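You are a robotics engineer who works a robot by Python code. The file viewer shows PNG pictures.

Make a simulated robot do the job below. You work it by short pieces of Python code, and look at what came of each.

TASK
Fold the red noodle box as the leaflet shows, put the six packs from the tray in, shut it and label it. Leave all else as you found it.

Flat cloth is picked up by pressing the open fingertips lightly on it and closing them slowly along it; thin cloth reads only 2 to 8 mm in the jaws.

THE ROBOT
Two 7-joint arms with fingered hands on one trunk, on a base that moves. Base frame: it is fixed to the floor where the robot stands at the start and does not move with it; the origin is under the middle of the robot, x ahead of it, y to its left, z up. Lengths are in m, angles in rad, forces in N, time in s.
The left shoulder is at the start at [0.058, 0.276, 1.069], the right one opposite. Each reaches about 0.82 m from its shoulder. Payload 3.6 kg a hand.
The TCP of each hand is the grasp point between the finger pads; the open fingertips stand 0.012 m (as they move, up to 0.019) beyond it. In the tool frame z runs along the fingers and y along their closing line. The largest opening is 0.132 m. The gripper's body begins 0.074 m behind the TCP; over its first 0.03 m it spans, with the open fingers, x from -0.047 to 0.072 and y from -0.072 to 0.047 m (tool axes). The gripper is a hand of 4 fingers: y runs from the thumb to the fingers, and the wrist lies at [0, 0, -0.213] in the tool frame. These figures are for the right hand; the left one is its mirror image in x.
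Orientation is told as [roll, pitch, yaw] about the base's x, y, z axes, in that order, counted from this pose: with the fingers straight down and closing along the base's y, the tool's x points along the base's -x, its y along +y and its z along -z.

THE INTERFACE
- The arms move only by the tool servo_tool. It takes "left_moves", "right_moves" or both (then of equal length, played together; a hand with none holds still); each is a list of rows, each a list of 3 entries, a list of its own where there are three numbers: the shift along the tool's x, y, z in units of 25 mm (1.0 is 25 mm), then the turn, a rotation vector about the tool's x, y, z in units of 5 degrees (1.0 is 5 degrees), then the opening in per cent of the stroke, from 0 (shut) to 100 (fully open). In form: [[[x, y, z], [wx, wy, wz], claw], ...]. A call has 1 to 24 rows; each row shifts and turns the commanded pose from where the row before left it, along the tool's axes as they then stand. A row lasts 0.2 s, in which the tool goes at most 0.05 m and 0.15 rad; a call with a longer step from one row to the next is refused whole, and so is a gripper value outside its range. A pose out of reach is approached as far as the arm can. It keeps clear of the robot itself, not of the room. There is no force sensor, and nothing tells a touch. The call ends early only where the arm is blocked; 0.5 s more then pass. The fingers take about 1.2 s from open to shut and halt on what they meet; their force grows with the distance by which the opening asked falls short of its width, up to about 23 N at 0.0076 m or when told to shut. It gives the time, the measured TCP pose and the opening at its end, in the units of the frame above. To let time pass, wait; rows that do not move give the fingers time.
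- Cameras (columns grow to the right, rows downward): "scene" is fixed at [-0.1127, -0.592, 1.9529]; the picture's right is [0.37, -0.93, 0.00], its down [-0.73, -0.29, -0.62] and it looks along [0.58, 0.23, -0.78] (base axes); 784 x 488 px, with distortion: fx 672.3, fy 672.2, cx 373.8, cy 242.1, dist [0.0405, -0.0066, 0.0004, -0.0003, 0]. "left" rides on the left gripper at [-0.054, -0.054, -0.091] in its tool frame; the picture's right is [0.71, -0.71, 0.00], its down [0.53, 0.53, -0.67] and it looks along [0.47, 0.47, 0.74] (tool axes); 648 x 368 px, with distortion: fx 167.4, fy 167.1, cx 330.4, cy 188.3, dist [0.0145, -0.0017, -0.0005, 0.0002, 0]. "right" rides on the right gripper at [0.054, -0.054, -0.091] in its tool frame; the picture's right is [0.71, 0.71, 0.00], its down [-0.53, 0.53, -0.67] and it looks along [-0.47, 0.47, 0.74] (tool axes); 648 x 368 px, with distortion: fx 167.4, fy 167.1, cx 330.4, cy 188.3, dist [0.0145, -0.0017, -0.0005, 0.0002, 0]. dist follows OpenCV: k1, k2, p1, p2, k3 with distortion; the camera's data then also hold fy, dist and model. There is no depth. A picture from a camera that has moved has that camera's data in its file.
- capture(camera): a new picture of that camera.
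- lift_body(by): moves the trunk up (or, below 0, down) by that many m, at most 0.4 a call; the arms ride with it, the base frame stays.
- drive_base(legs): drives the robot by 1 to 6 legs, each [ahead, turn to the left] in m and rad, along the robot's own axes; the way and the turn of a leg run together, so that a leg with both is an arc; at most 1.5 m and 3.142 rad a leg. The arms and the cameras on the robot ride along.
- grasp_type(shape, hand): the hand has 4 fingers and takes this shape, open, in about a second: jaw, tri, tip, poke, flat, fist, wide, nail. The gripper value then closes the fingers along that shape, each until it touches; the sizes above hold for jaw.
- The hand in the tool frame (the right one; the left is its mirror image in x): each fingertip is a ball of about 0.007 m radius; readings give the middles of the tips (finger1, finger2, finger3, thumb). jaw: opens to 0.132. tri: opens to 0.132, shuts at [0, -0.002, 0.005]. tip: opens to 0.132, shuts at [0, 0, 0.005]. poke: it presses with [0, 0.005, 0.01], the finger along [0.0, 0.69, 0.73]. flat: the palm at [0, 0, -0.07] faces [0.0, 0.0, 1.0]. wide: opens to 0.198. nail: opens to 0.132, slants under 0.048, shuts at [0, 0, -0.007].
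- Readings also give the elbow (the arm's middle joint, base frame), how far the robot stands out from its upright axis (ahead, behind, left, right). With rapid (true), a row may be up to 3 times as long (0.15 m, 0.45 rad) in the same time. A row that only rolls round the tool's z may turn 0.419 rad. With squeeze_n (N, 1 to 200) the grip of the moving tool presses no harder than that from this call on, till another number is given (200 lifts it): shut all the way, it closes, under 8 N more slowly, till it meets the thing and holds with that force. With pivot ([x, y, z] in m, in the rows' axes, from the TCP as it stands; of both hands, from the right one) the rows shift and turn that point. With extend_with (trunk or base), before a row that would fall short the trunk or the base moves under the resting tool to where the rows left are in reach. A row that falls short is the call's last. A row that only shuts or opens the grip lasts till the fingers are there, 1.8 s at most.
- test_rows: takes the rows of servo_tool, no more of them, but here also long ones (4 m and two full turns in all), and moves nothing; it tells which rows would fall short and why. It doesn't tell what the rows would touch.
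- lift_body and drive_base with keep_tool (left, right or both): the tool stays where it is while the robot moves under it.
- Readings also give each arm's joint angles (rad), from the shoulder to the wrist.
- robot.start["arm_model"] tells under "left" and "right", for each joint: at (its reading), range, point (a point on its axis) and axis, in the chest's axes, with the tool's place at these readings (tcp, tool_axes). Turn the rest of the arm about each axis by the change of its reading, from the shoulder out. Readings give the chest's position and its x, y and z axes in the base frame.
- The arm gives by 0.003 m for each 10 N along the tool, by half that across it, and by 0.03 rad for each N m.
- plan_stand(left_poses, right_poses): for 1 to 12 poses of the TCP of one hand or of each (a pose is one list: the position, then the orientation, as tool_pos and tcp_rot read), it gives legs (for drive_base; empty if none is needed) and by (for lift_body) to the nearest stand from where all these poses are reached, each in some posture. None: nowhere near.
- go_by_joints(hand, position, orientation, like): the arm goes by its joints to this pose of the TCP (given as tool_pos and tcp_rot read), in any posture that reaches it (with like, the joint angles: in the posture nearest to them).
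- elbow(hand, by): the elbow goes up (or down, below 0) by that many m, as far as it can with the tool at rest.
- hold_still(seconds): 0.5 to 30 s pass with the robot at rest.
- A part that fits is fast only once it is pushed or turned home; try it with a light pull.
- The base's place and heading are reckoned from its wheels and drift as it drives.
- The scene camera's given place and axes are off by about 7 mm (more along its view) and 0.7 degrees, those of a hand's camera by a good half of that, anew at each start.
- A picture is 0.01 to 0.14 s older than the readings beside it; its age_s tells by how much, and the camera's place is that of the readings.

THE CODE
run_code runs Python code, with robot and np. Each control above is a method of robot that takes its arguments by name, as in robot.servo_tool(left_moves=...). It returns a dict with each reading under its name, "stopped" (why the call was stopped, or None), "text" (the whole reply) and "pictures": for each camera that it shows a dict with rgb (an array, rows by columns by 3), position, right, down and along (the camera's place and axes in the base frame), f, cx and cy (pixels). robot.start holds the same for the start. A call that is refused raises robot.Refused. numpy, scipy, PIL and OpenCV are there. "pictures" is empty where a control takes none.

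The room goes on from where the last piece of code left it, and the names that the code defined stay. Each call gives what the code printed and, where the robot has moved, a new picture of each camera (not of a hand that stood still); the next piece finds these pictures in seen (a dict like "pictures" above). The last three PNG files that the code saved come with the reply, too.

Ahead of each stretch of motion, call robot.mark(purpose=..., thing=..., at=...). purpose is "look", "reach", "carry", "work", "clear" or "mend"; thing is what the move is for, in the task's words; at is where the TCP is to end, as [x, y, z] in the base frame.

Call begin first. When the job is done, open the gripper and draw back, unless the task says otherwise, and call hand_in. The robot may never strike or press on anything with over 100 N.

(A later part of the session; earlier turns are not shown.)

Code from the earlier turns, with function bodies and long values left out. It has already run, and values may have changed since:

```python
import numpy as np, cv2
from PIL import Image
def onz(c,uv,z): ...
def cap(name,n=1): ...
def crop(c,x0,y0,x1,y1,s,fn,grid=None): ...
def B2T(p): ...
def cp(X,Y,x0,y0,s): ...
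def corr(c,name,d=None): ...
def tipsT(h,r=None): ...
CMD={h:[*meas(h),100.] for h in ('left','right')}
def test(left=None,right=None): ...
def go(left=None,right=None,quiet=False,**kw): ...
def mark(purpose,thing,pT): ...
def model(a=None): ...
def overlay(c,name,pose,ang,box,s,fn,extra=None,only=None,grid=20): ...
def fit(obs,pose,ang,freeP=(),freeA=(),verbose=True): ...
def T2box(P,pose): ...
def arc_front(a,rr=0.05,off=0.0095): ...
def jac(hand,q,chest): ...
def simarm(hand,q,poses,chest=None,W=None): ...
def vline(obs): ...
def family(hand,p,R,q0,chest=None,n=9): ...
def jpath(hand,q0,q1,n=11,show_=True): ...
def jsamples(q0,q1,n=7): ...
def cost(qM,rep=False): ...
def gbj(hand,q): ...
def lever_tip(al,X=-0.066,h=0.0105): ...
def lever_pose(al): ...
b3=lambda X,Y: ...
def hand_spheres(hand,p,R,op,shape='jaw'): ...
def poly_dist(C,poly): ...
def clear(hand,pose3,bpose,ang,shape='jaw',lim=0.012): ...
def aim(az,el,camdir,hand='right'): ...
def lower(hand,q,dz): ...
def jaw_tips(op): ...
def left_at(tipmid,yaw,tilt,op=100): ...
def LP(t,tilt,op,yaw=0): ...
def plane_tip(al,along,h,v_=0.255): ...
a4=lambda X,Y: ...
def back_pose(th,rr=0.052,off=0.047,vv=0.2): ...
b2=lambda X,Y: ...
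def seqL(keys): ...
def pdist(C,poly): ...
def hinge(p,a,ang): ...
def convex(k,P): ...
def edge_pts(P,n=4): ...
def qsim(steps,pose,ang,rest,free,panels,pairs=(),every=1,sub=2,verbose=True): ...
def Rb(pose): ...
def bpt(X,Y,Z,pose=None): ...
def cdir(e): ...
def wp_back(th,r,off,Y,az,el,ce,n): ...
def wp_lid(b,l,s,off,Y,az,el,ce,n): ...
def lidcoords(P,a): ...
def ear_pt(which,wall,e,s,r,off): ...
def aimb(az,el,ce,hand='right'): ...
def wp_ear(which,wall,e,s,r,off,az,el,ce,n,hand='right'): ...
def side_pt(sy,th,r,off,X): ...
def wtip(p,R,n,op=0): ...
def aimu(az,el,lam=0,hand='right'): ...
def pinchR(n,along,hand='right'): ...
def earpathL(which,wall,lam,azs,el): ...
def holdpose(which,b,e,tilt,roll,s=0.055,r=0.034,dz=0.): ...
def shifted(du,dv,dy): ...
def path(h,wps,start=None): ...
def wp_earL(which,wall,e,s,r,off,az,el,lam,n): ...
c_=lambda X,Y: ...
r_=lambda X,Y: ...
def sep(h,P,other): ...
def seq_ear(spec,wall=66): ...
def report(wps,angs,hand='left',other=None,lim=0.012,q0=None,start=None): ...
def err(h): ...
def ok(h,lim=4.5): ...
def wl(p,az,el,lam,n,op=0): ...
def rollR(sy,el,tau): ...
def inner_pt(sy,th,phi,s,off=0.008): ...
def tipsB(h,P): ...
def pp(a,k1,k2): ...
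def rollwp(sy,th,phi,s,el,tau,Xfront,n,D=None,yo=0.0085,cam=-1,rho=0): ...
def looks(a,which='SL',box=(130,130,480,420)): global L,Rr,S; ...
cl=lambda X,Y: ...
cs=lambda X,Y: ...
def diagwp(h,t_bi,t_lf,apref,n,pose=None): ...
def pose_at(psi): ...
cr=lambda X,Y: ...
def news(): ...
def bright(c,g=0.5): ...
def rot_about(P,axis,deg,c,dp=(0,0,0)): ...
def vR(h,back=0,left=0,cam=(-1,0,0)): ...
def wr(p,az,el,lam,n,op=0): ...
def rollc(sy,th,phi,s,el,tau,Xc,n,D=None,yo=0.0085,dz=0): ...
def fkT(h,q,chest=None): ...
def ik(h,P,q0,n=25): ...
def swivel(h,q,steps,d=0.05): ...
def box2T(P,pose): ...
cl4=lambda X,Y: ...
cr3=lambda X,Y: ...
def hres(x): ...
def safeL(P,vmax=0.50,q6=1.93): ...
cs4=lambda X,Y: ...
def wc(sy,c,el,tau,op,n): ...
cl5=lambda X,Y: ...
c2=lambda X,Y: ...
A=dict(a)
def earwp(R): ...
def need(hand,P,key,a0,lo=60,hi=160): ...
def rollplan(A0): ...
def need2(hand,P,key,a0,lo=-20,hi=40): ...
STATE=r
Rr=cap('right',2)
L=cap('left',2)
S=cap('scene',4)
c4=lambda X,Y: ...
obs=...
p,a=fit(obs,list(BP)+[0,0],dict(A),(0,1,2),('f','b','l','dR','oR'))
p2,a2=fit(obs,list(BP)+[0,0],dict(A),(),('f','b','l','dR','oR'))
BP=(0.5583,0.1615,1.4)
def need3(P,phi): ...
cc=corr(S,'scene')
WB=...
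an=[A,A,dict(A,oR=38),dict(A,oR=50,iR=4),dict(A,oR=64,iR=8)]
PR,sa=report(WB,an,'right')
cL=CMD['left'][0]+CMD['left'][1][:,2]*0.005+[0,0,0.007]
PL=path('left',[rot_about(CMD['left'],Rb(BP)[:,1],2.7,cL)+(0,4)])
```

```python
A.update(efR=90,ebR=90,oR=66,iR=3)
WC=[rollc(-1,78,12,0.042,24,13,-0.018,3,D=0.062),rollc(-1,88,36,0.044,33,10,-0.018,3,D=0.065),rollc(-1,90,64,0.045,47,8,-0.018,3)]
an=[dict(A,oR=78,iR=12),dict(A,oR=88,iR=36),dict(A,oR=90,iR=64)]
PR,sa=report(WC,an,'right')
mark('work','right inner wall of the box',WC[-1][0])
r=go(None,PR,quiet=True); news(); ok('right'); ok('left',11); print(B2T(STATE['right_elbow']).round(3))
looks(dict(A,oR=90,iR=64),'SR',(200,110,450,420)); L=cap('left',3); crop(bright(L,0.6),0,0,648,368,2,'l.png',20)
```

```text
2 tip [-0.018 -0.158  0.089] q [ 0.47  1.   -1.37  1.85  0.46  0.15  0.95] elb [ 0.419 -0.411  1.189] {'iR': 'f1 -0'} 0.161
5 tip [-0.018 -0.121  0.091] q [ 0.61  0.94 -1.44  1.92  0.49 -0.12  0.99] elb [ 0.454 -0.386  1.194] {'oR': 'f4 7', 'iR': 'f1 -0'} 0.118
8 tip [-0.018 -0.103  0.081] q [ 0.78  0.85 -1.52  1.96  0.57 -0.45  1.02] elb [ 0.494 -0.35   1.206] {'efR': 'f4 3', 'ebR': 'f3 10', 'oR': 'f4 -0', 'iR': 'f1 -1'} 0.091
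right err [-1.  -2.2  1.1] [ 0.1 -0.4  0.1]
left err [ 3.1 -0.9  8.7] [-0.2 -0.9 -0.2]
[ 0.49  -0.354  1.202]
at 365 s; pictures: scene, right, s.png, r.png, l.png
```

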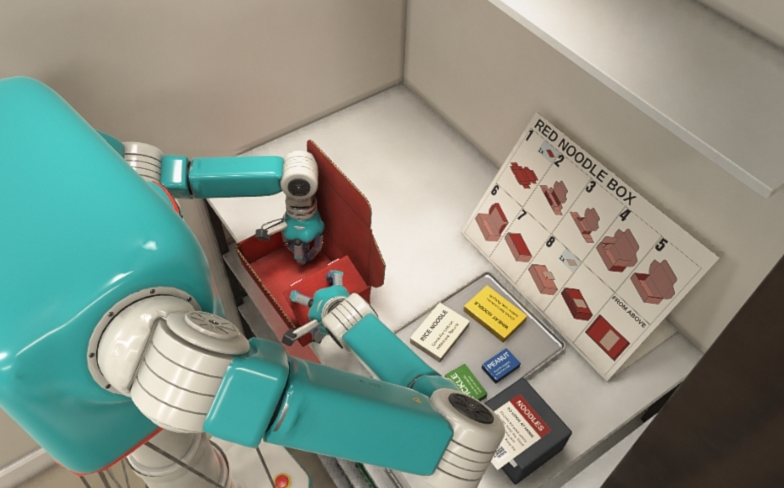

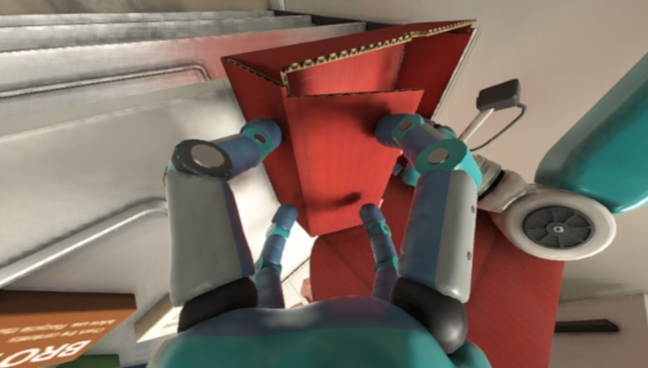

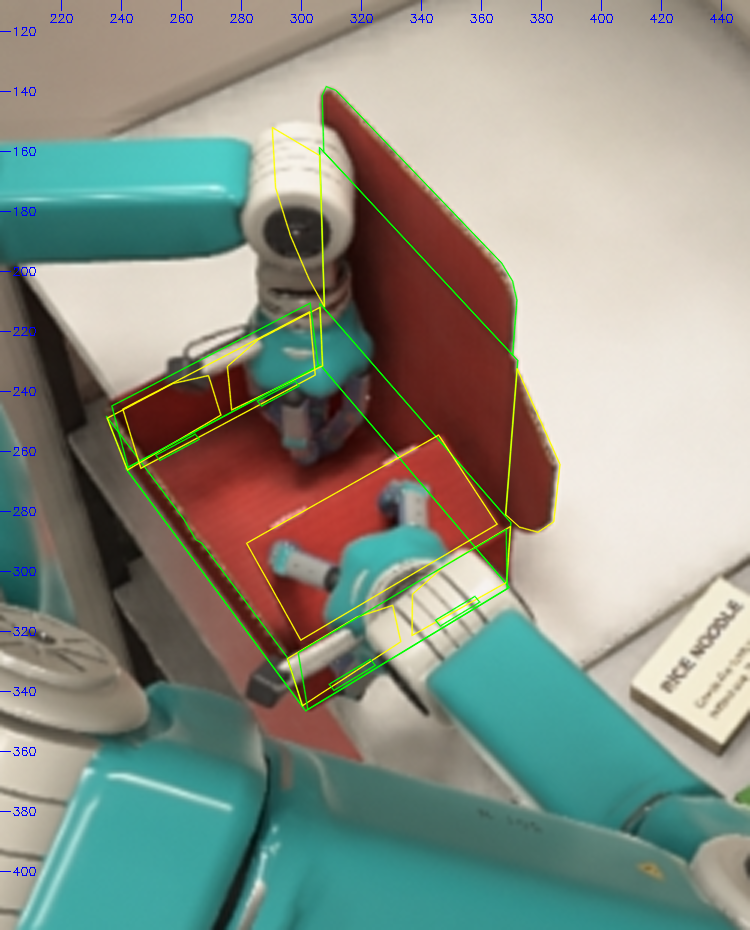

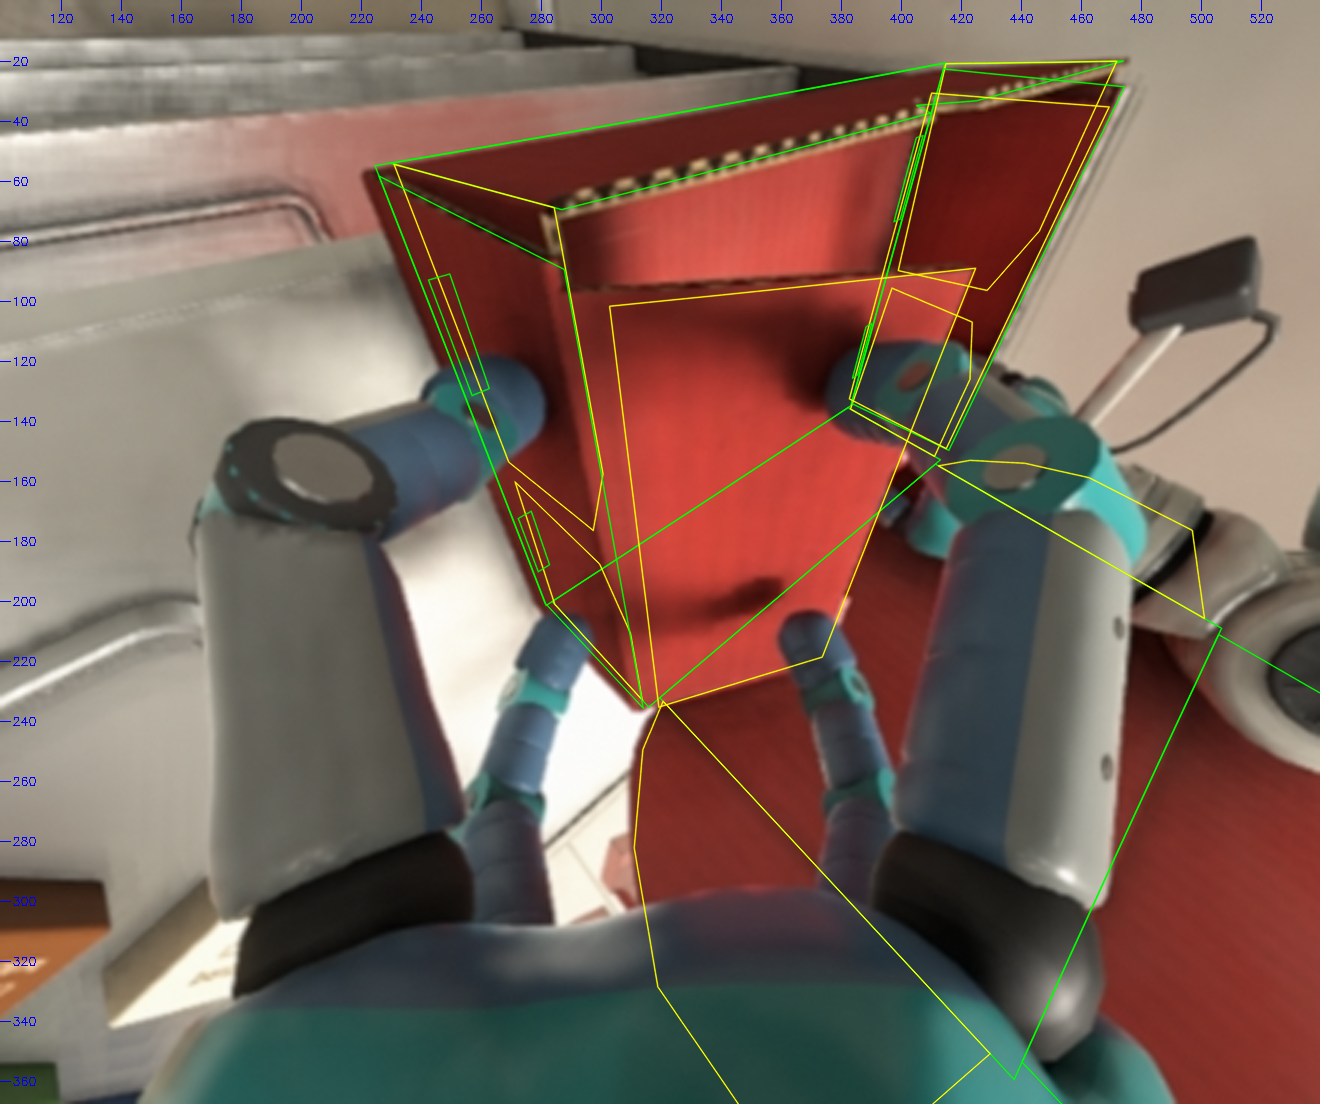

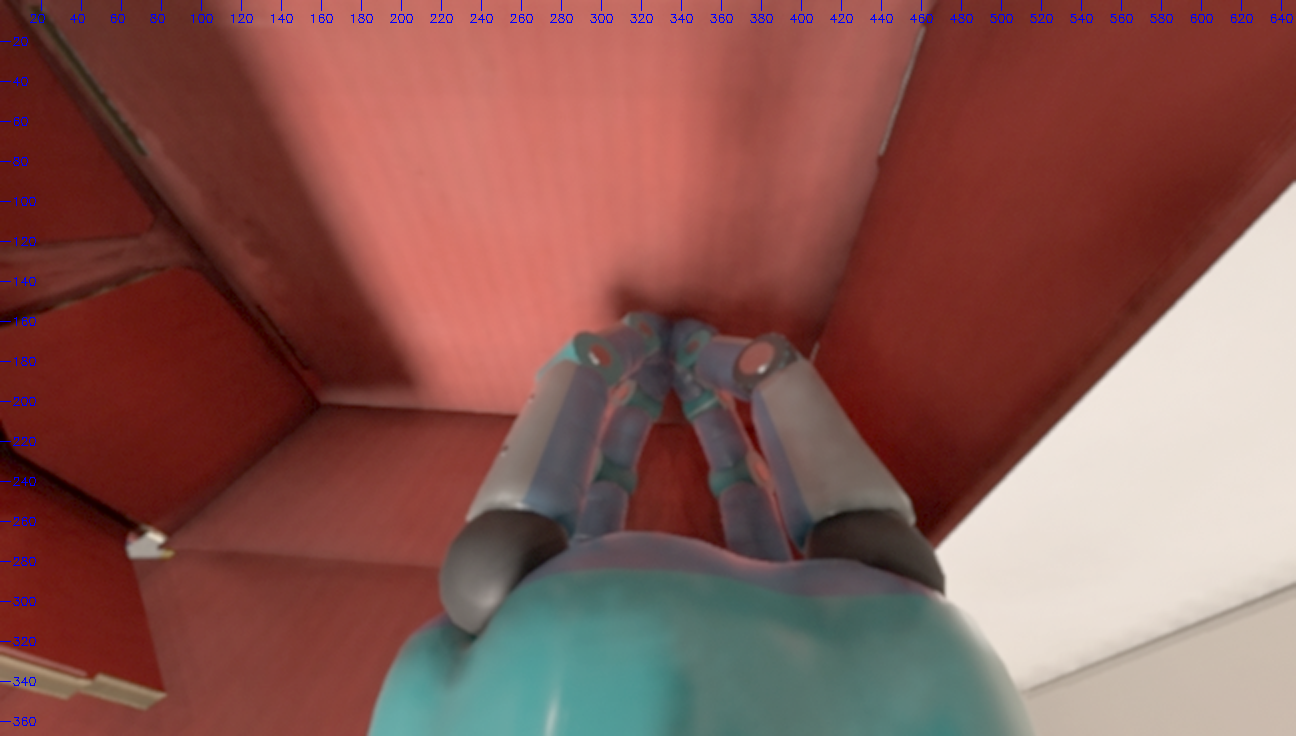

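```python
A.update(oR=90,iR=64)
WD=[rollc(-1,90,90,0.046,60,7,-0.018,3),rollc(-1,90,116,0.046,73,7,-0.018,3),rollc(-1,90,136,0.046,84,8,-0.018,2),wc(-1,(-0.018,-0.1005,0.033),91,9,48,2)]
an=[dict(A,iR=90),dict(A,iR=116),dict(A,iR=136),dict(A,iR=143)]
PR,sa=report(WD,an,'right')
for w in WD: print(round(w[2]),tipsB('right',w).round(3).tolist())
cL=CMD['left'][0]+CMD['left'][1][:,2]*0.005+[0,0,0.007]
PL=path('left',[(None,None,0,3),rot_about(CMD['left'],Rb(BP)[:,1],-4.5,cL)+(0,5)])
if safeL(PL,0.475):
    test(None,PR)
    mark('work','right inner wall of the box',WD[-1][0])
    r=go(PL,PR,quiet=True); news(); ok('right'); ok('left',11); print(B2T(STATE['right_elbow']).round(3),np.round(STATE['right_joint angles'],2),T2box(tipsT('right'),BP).round(3))
    looks(dict(A,oR=90,iR=143,b=88,l=2),'SR',(200,110,450,420)); L=cap('left',3); crop(bright(L,0.6),0,0,648,368,2,'l.png',20)
```

```text
2 tip [-0.018 -0.097  0.067] q [ 0.88  0.74 -1.56  1.94  0.68 -0.73  1.01] elb [ 0.518 -0.312  1.208] {'efR': 'f4 3', 'ebR': 'f3 7', 'oR': 'f4 0', 'iR': 'f1 -0'} 0.078
5 tip [-0.018 -0.096  0.053] q [ 0.97  0.61 -1.6   1.87  0.76 -0.97  1.03] elb [ 0.537 -0.266  1.212] {'efR': 'f4 3', 'ebR': 'f3 5', 'oR': 'f4 0', 'iR': 'f1 -0'} 0.077
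7 tip [-0.018 -0.099  0.044] q [ 1.03  0.49 -1.64  1.79  0.83 -1.16  1.05] elb [ 0.546 -0.226  1.213] {'efR': 'f4 3', 'ebR': 'f3 4', 'oR': 'f4 0', 'iR': 'f1 -1'} 0.074
9 tip [-0.018 -0.1    0.033] q [ 1.05  0.4  -1.67  1.71  0.86 -1.25  1.05] elb [ 0.546 -0.198  1.209] {'f': 'f1 11', 'efR': 'f4 7', 'ebR': 'f3 6', 'oR': 'f3 3', 'iR': 'f1 -4'} 0.071
63 [[-0.052, -0.065, 0.081], [0.016, -0.07, 0.088], [0.016, -0.129, 0.054], [-0.052, -0.125, 0.046]]
55 [[-0.049, -0.066, 0.058], [0.013, -0.068, 0.066], [0.013, -0.127, 0.048], [-0.049, -0.125, 0.04]]
46 [[-0.044, -0.072, 0.043], [0.008, -0.073, 0.05], [0.008, -0.125, 0.045], [-0.044, -0.124, 0.037]]
48 [[-0.045, -0.073, 0.028], [0.009, -0.073, 0.037], [0.009, -0.128, 0.038], [-0.045, -0.128, 0.029]]
left elbow v max 0.380 end 0.380 |q6| max 1.60 q end [ 0.52  0.07 -0.66  1.22  0.46 -1.56 -0.19] OK
right 10 every row is in reach
right 
right err [-0.8 -0.7  1. ] [-0.  -0.2 -0. ]
left err [1.5 0.2 6.9] [ 0.  -0.4 -0.1]
[ 0.548 -0.2    1.206] [ 1.04  0.41 -1.66  1.72  0.84 -1.28  1.05] [[-0.045 -0.074  0.029]
 [ 0.003 -0.079  0.039]
 [ 0.005 -0.125  0.039]
 [-0.045 -0.127  0.031]]
at 367 s; pictures: scene, right, left, s.png, r.png, l.png
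```

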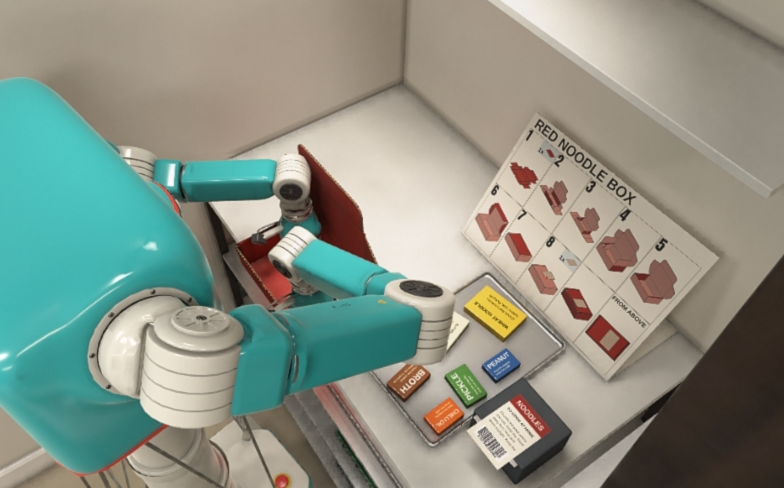

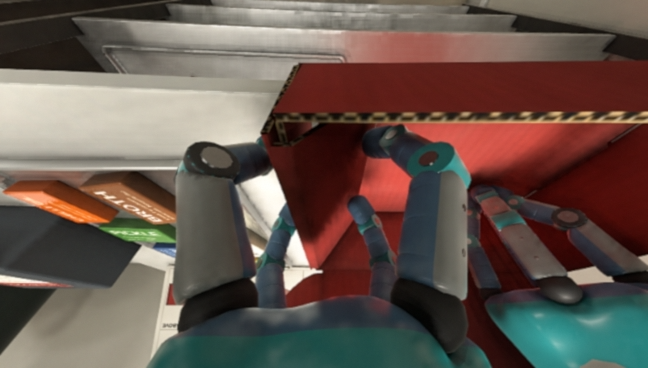

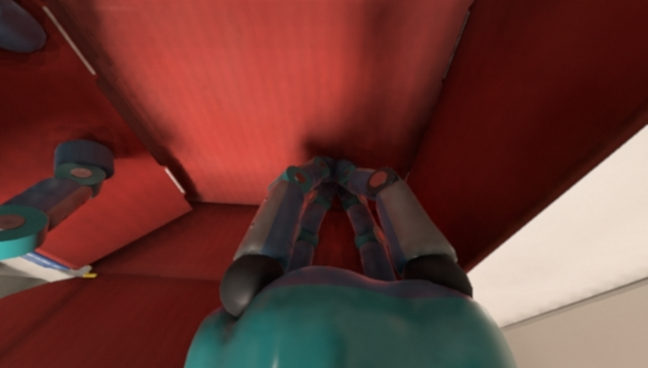

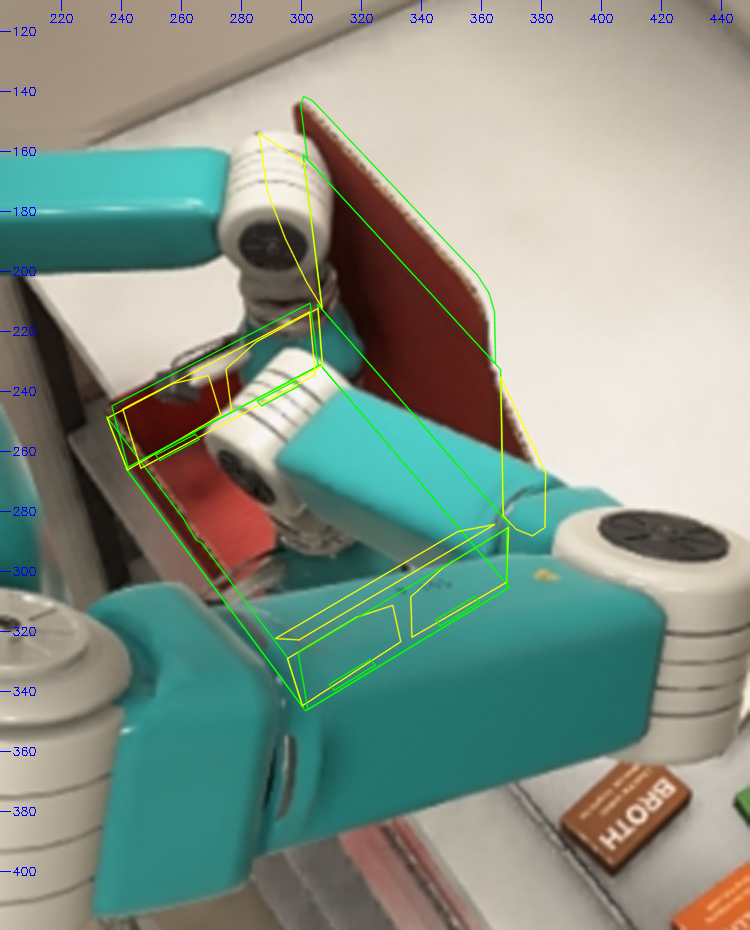

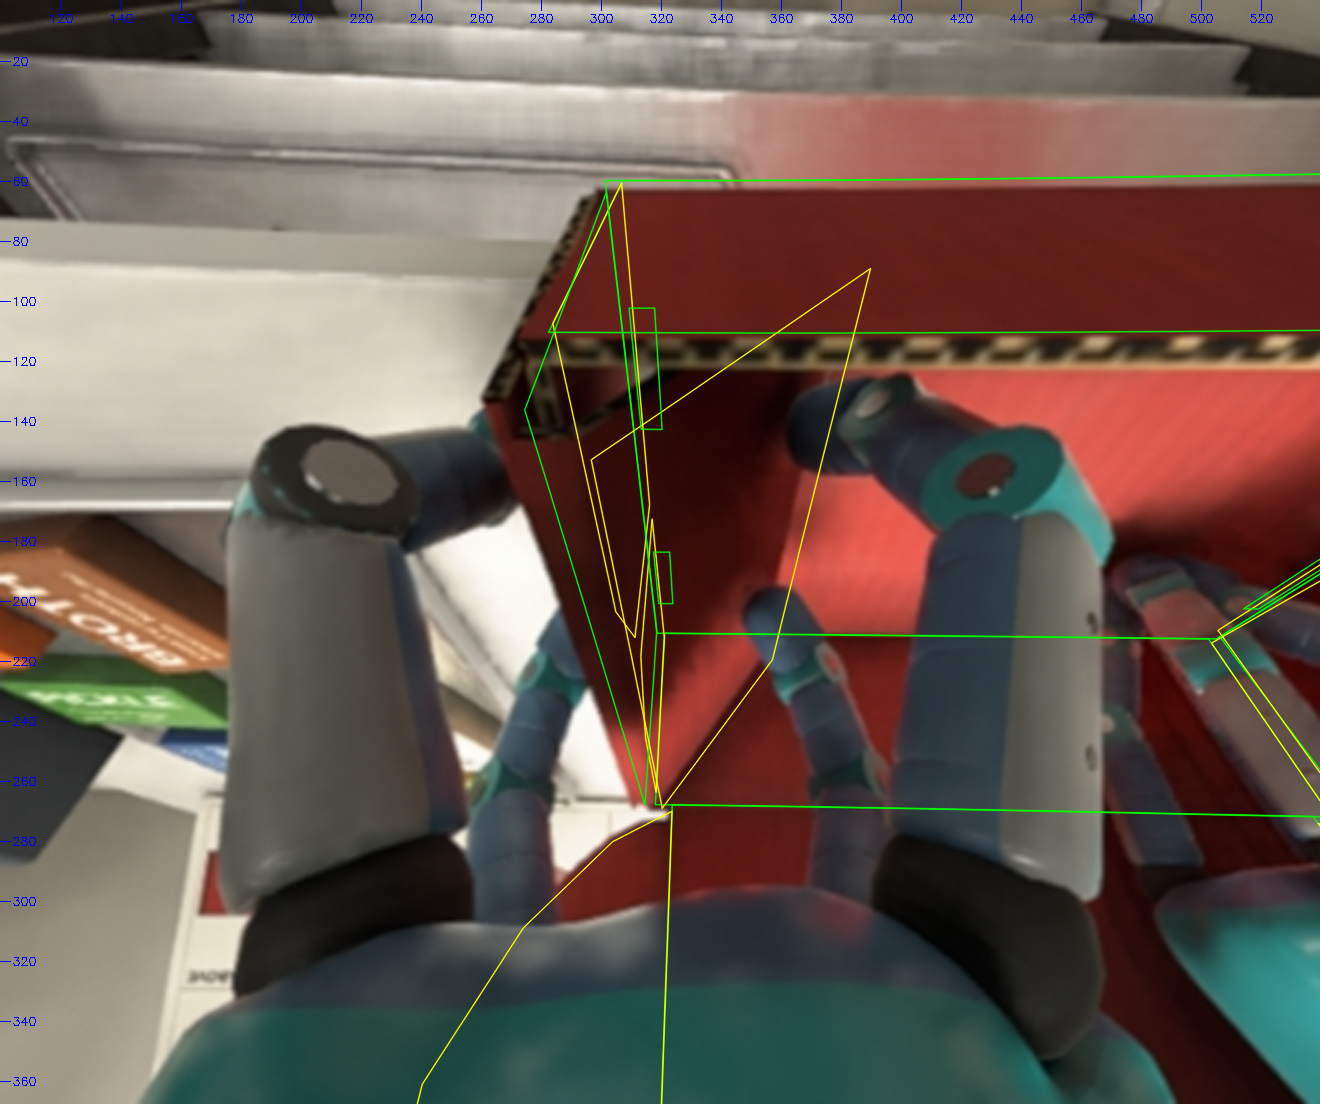

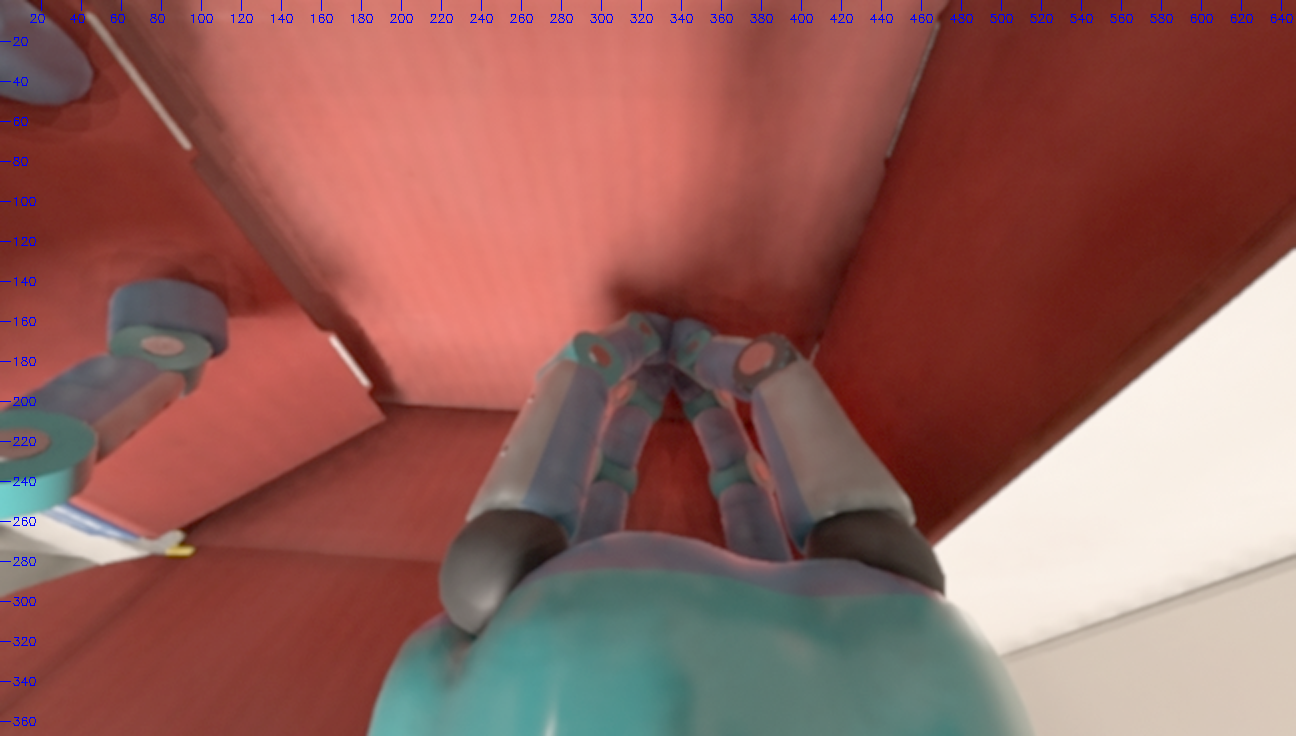

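```python
V2=[wc(-1,(-0.018,-0.1055,0.030),92,9,35,1),wc(-1,(-0.018,-0.110,0.029),91,9,20,1),wc(-1,(-0.018,-0.113,0.030),88,9,0,1),wc(-1,(-0.018,-0.1135,0.0315),84,9,0,3)]
PR=path('right',V2)+[V2[-1][:3]]*2
mark('work','right inner wall of the box',V2[-1][0])
go(None,PR,quiet=True); news(); ok('right'); ok('left',11)
print(STATE['right_opening'],T2box(tipsT('right'),BP).round(4))
Rr=cap('right',6); crop(bright(Rr,0.5),240,50,420,290,5,'r.png',10); L=cap('left',6); crop(bright(L,0.55),0,0,220,290,4,'l.png',20)
```

```text
right err [-1.9 -3.4 -1.8] [-0.2 -0.2  0.1]
left err [1.7 0.  6.9] [ 0.1 -0.4 -0.1]
0.0259 [[-0.0319 -0.1063  0.0335]
 [-0.009  -0.1059  0.0368]
 [-0.0135 -0.1253  0.0385]
 [-0.0263 -0.1222  0.0311]]
at 370 s; pictures: scene, right, r.png, l.png
```

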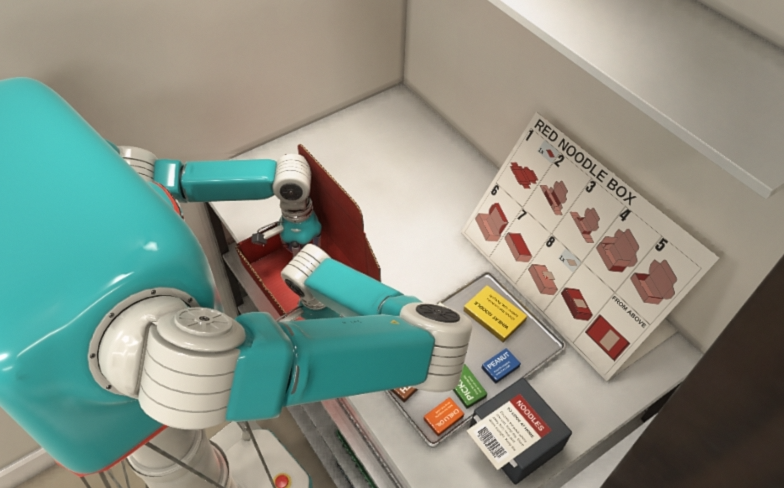

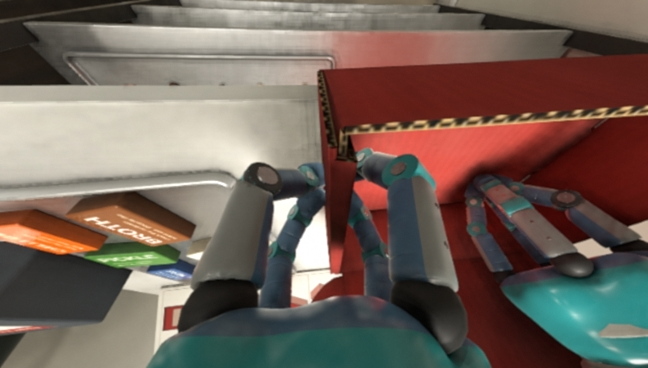

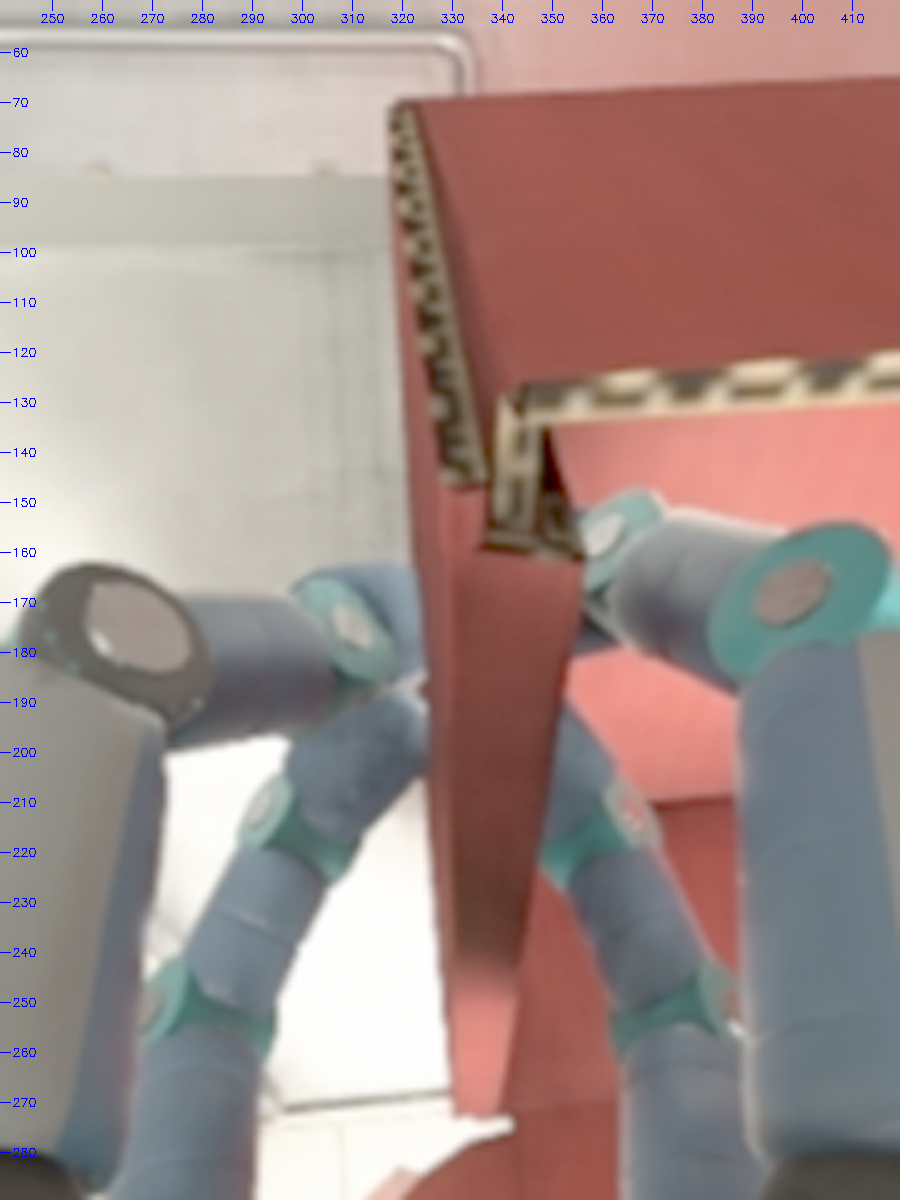

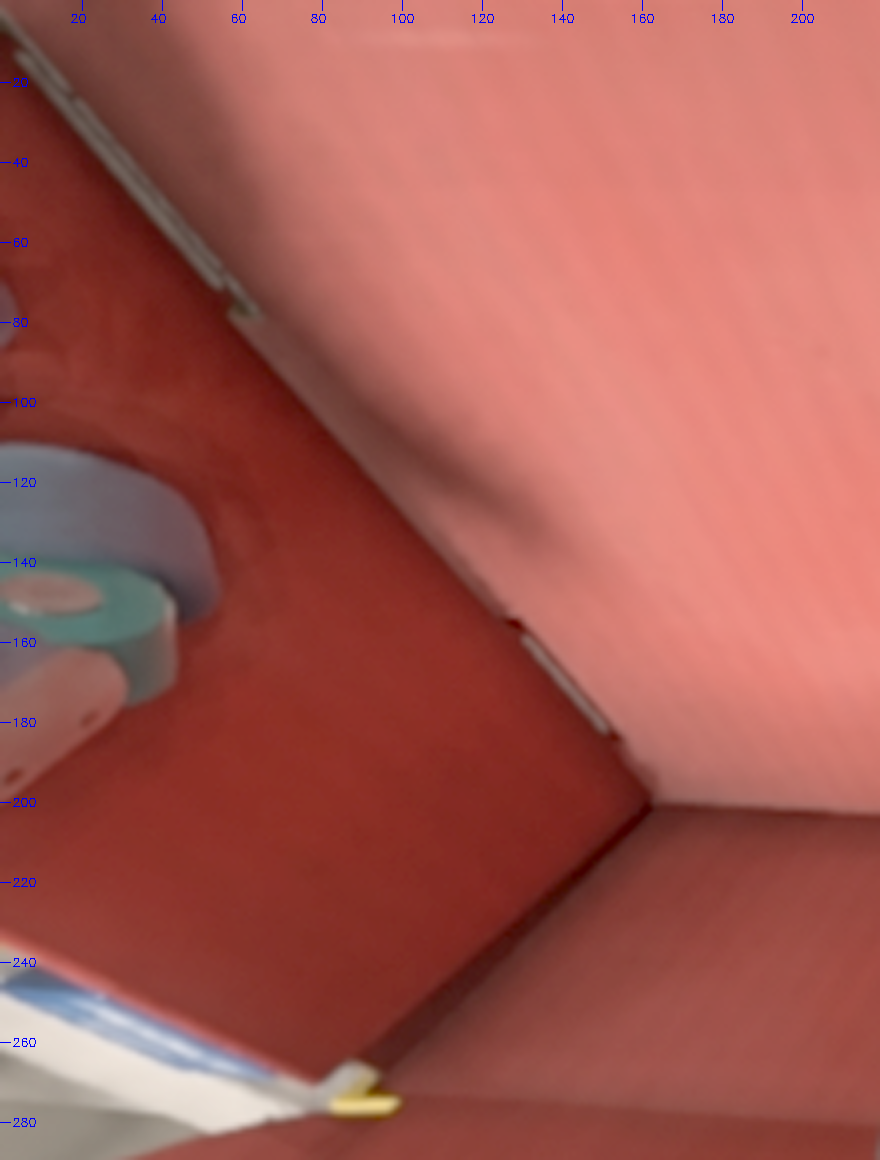

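```python
tt=tipsT('right'); c=tt.mean(0); Xb=Rb(BP)[:,0]
P=path('right',[rot_about(CMD['right'],Xb,-10,c,(0,-0.0015,-0.006))+(0,4)])
go(None,P,quiet=True); news(); ok('right',9); ok('left',11)
print(STATE['right_opening'],T2box(tipsT('right'),BP).round(4),sep('right',CMD['right'],CMD['left']))
Rr=cap('right',6); crop(bright(Rr,0.5),240,50,420,290,4,'r.png',10); L=cap('left',6); crop(bright(L,0.55),0,0,220,290,4,'l.png',20); crop(bright(L,0.5),380,0,540,200,5,'l2.png',20)
```

```text
right err [-2.2 -2.1  5.1] [ 0.5 -0.4 -0.2]
left err [1.8 0.1 7. ] [ 0.1 -0.6 -0. ]
0.0236 [[-0.0321 -0.1066  0.0324]
 [-0.0093 -0.1058  0.0356]
 [-0.0133 -0.125   0.0389]
 [-0.0265 -0.1243  0.0321]] 0.085
at 371 s; pictures: scene, right, r.png, l.png, l2.png
```

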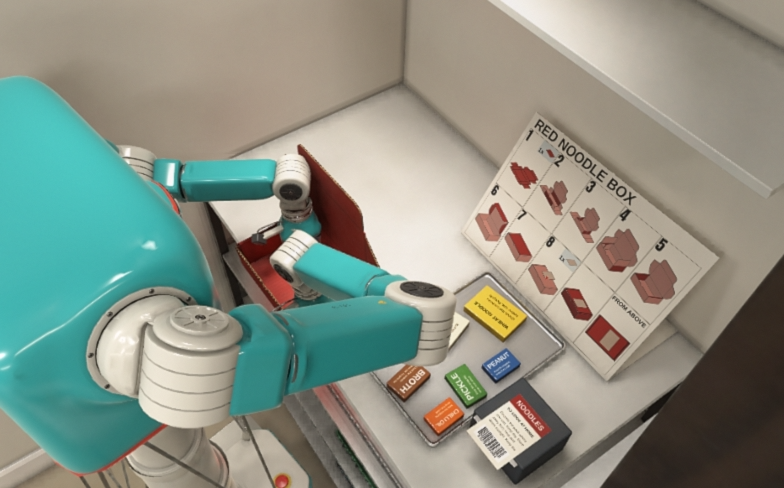

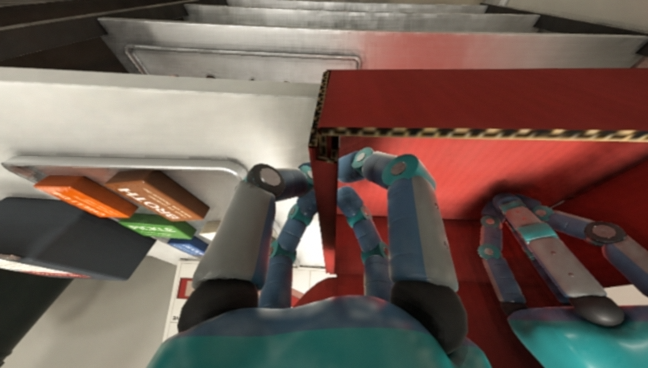

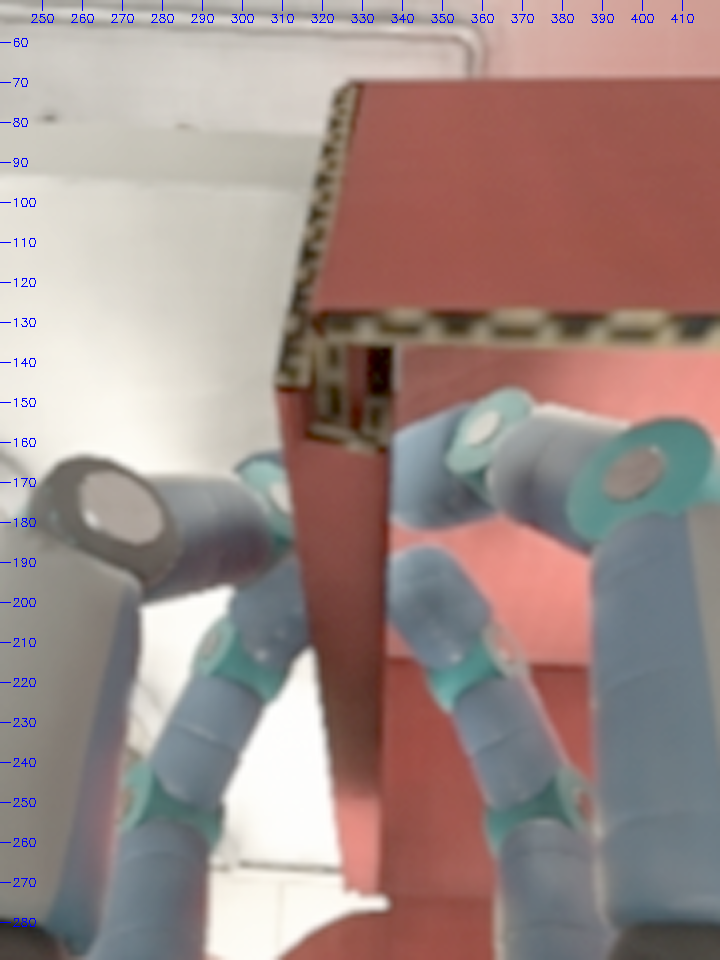

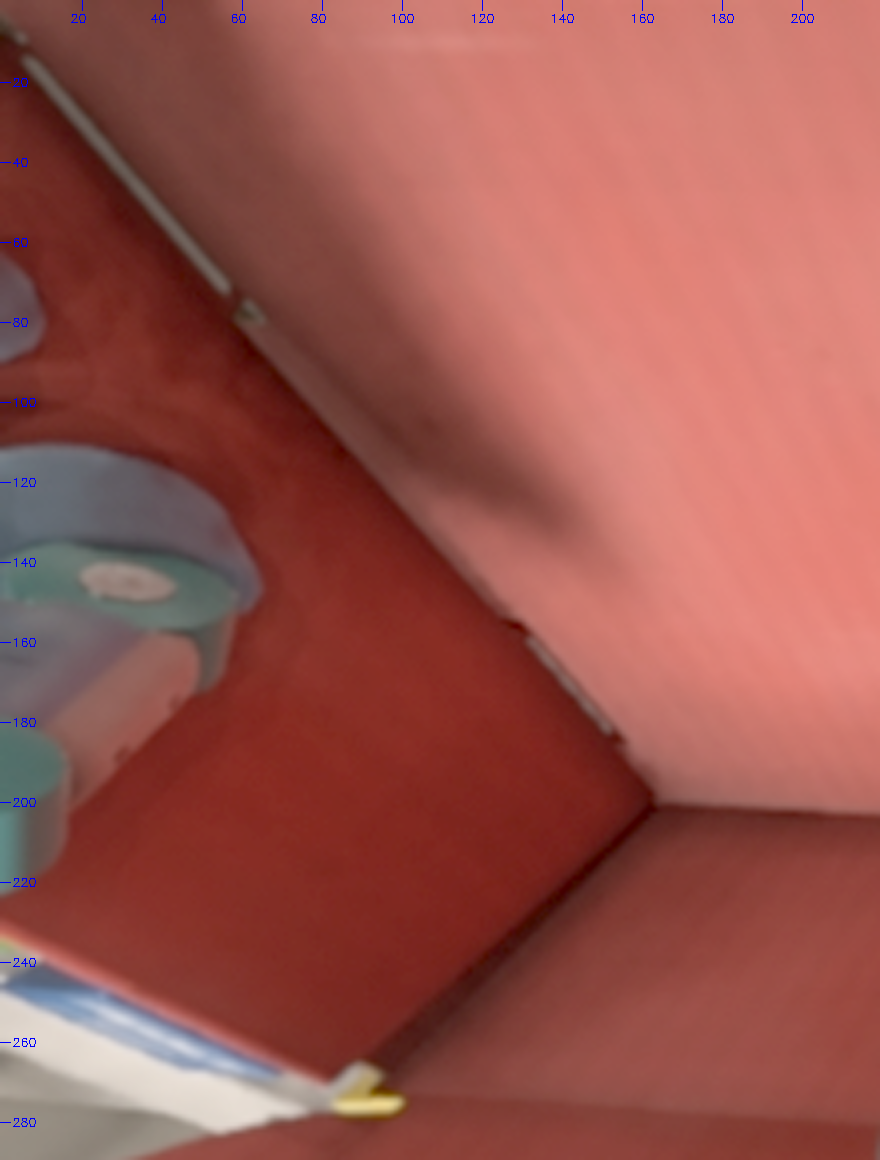

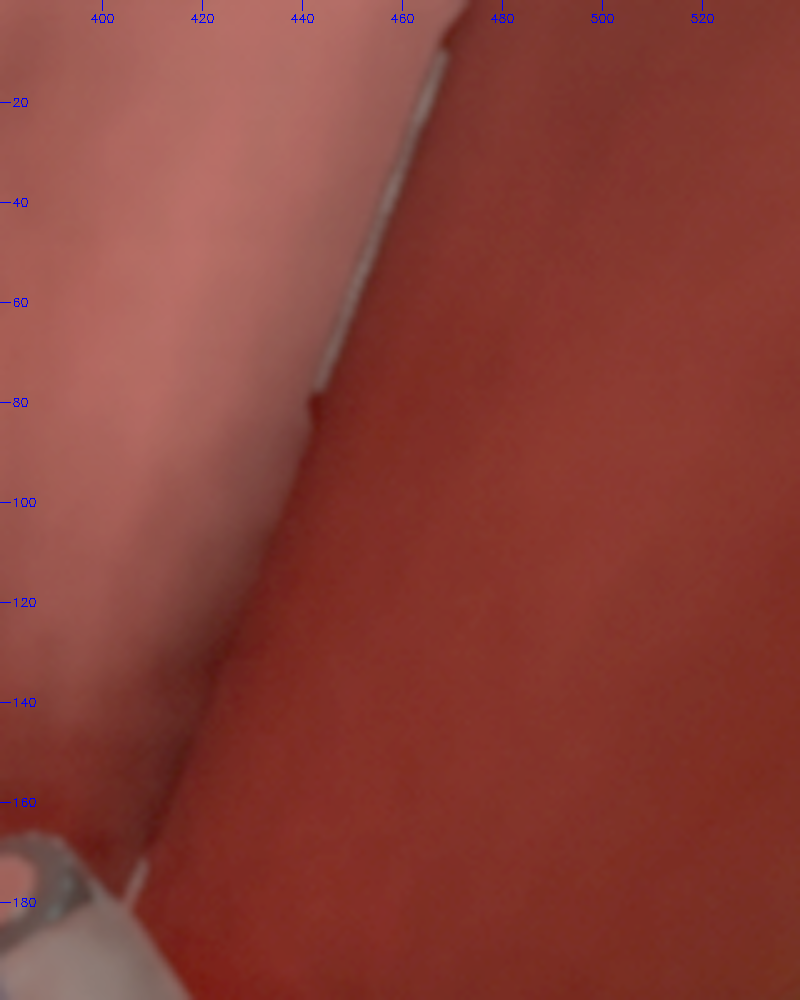

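```python
Lp=L
tt=tipsT('right'); c=tt.mean(0)
P=path('right',[rot_about(CMD['right'],Xb,-4,c,(0,0,-0.005))+(0,3)])
go(None,P,quiet=True); news(); ok('right',12); ok('left',11)
print(STATE['right_opening'],T2box(tipsT('right'),BP).round(4),sep('right',CMD['right'],CMD['left']))
L=cap('left',8)
a_=crop(bright(Lp,0.5),0,0,180,210,4,'a.png',20); b_=crop(bright(L,0.5),0,0,180,210,4,'b.png',20); Image.fromarray(np.hstack([a_,b_])).save('l.png')
Rr=cap('right',6); crop(bright(Rr,0.5),240,50,420,290,4,'r.png',10)
```

```text
right err [-1.2  0.1 10. ] [ 0.5 -0.4 -0.5]
left err [1.6 0.1 7. ] [ 0.  -0.6 -0.1]
0.0236 [[-0.031  -0.1049  0.0316]
 [-0.0082 -0.104   0.0347]
 [-0.0123 -0.1236  0.0405]
 [-0.0256 -0.1224  0.0325]] 0.071
at 372 s; pictures: scene, b.png, l.png, r.png
```

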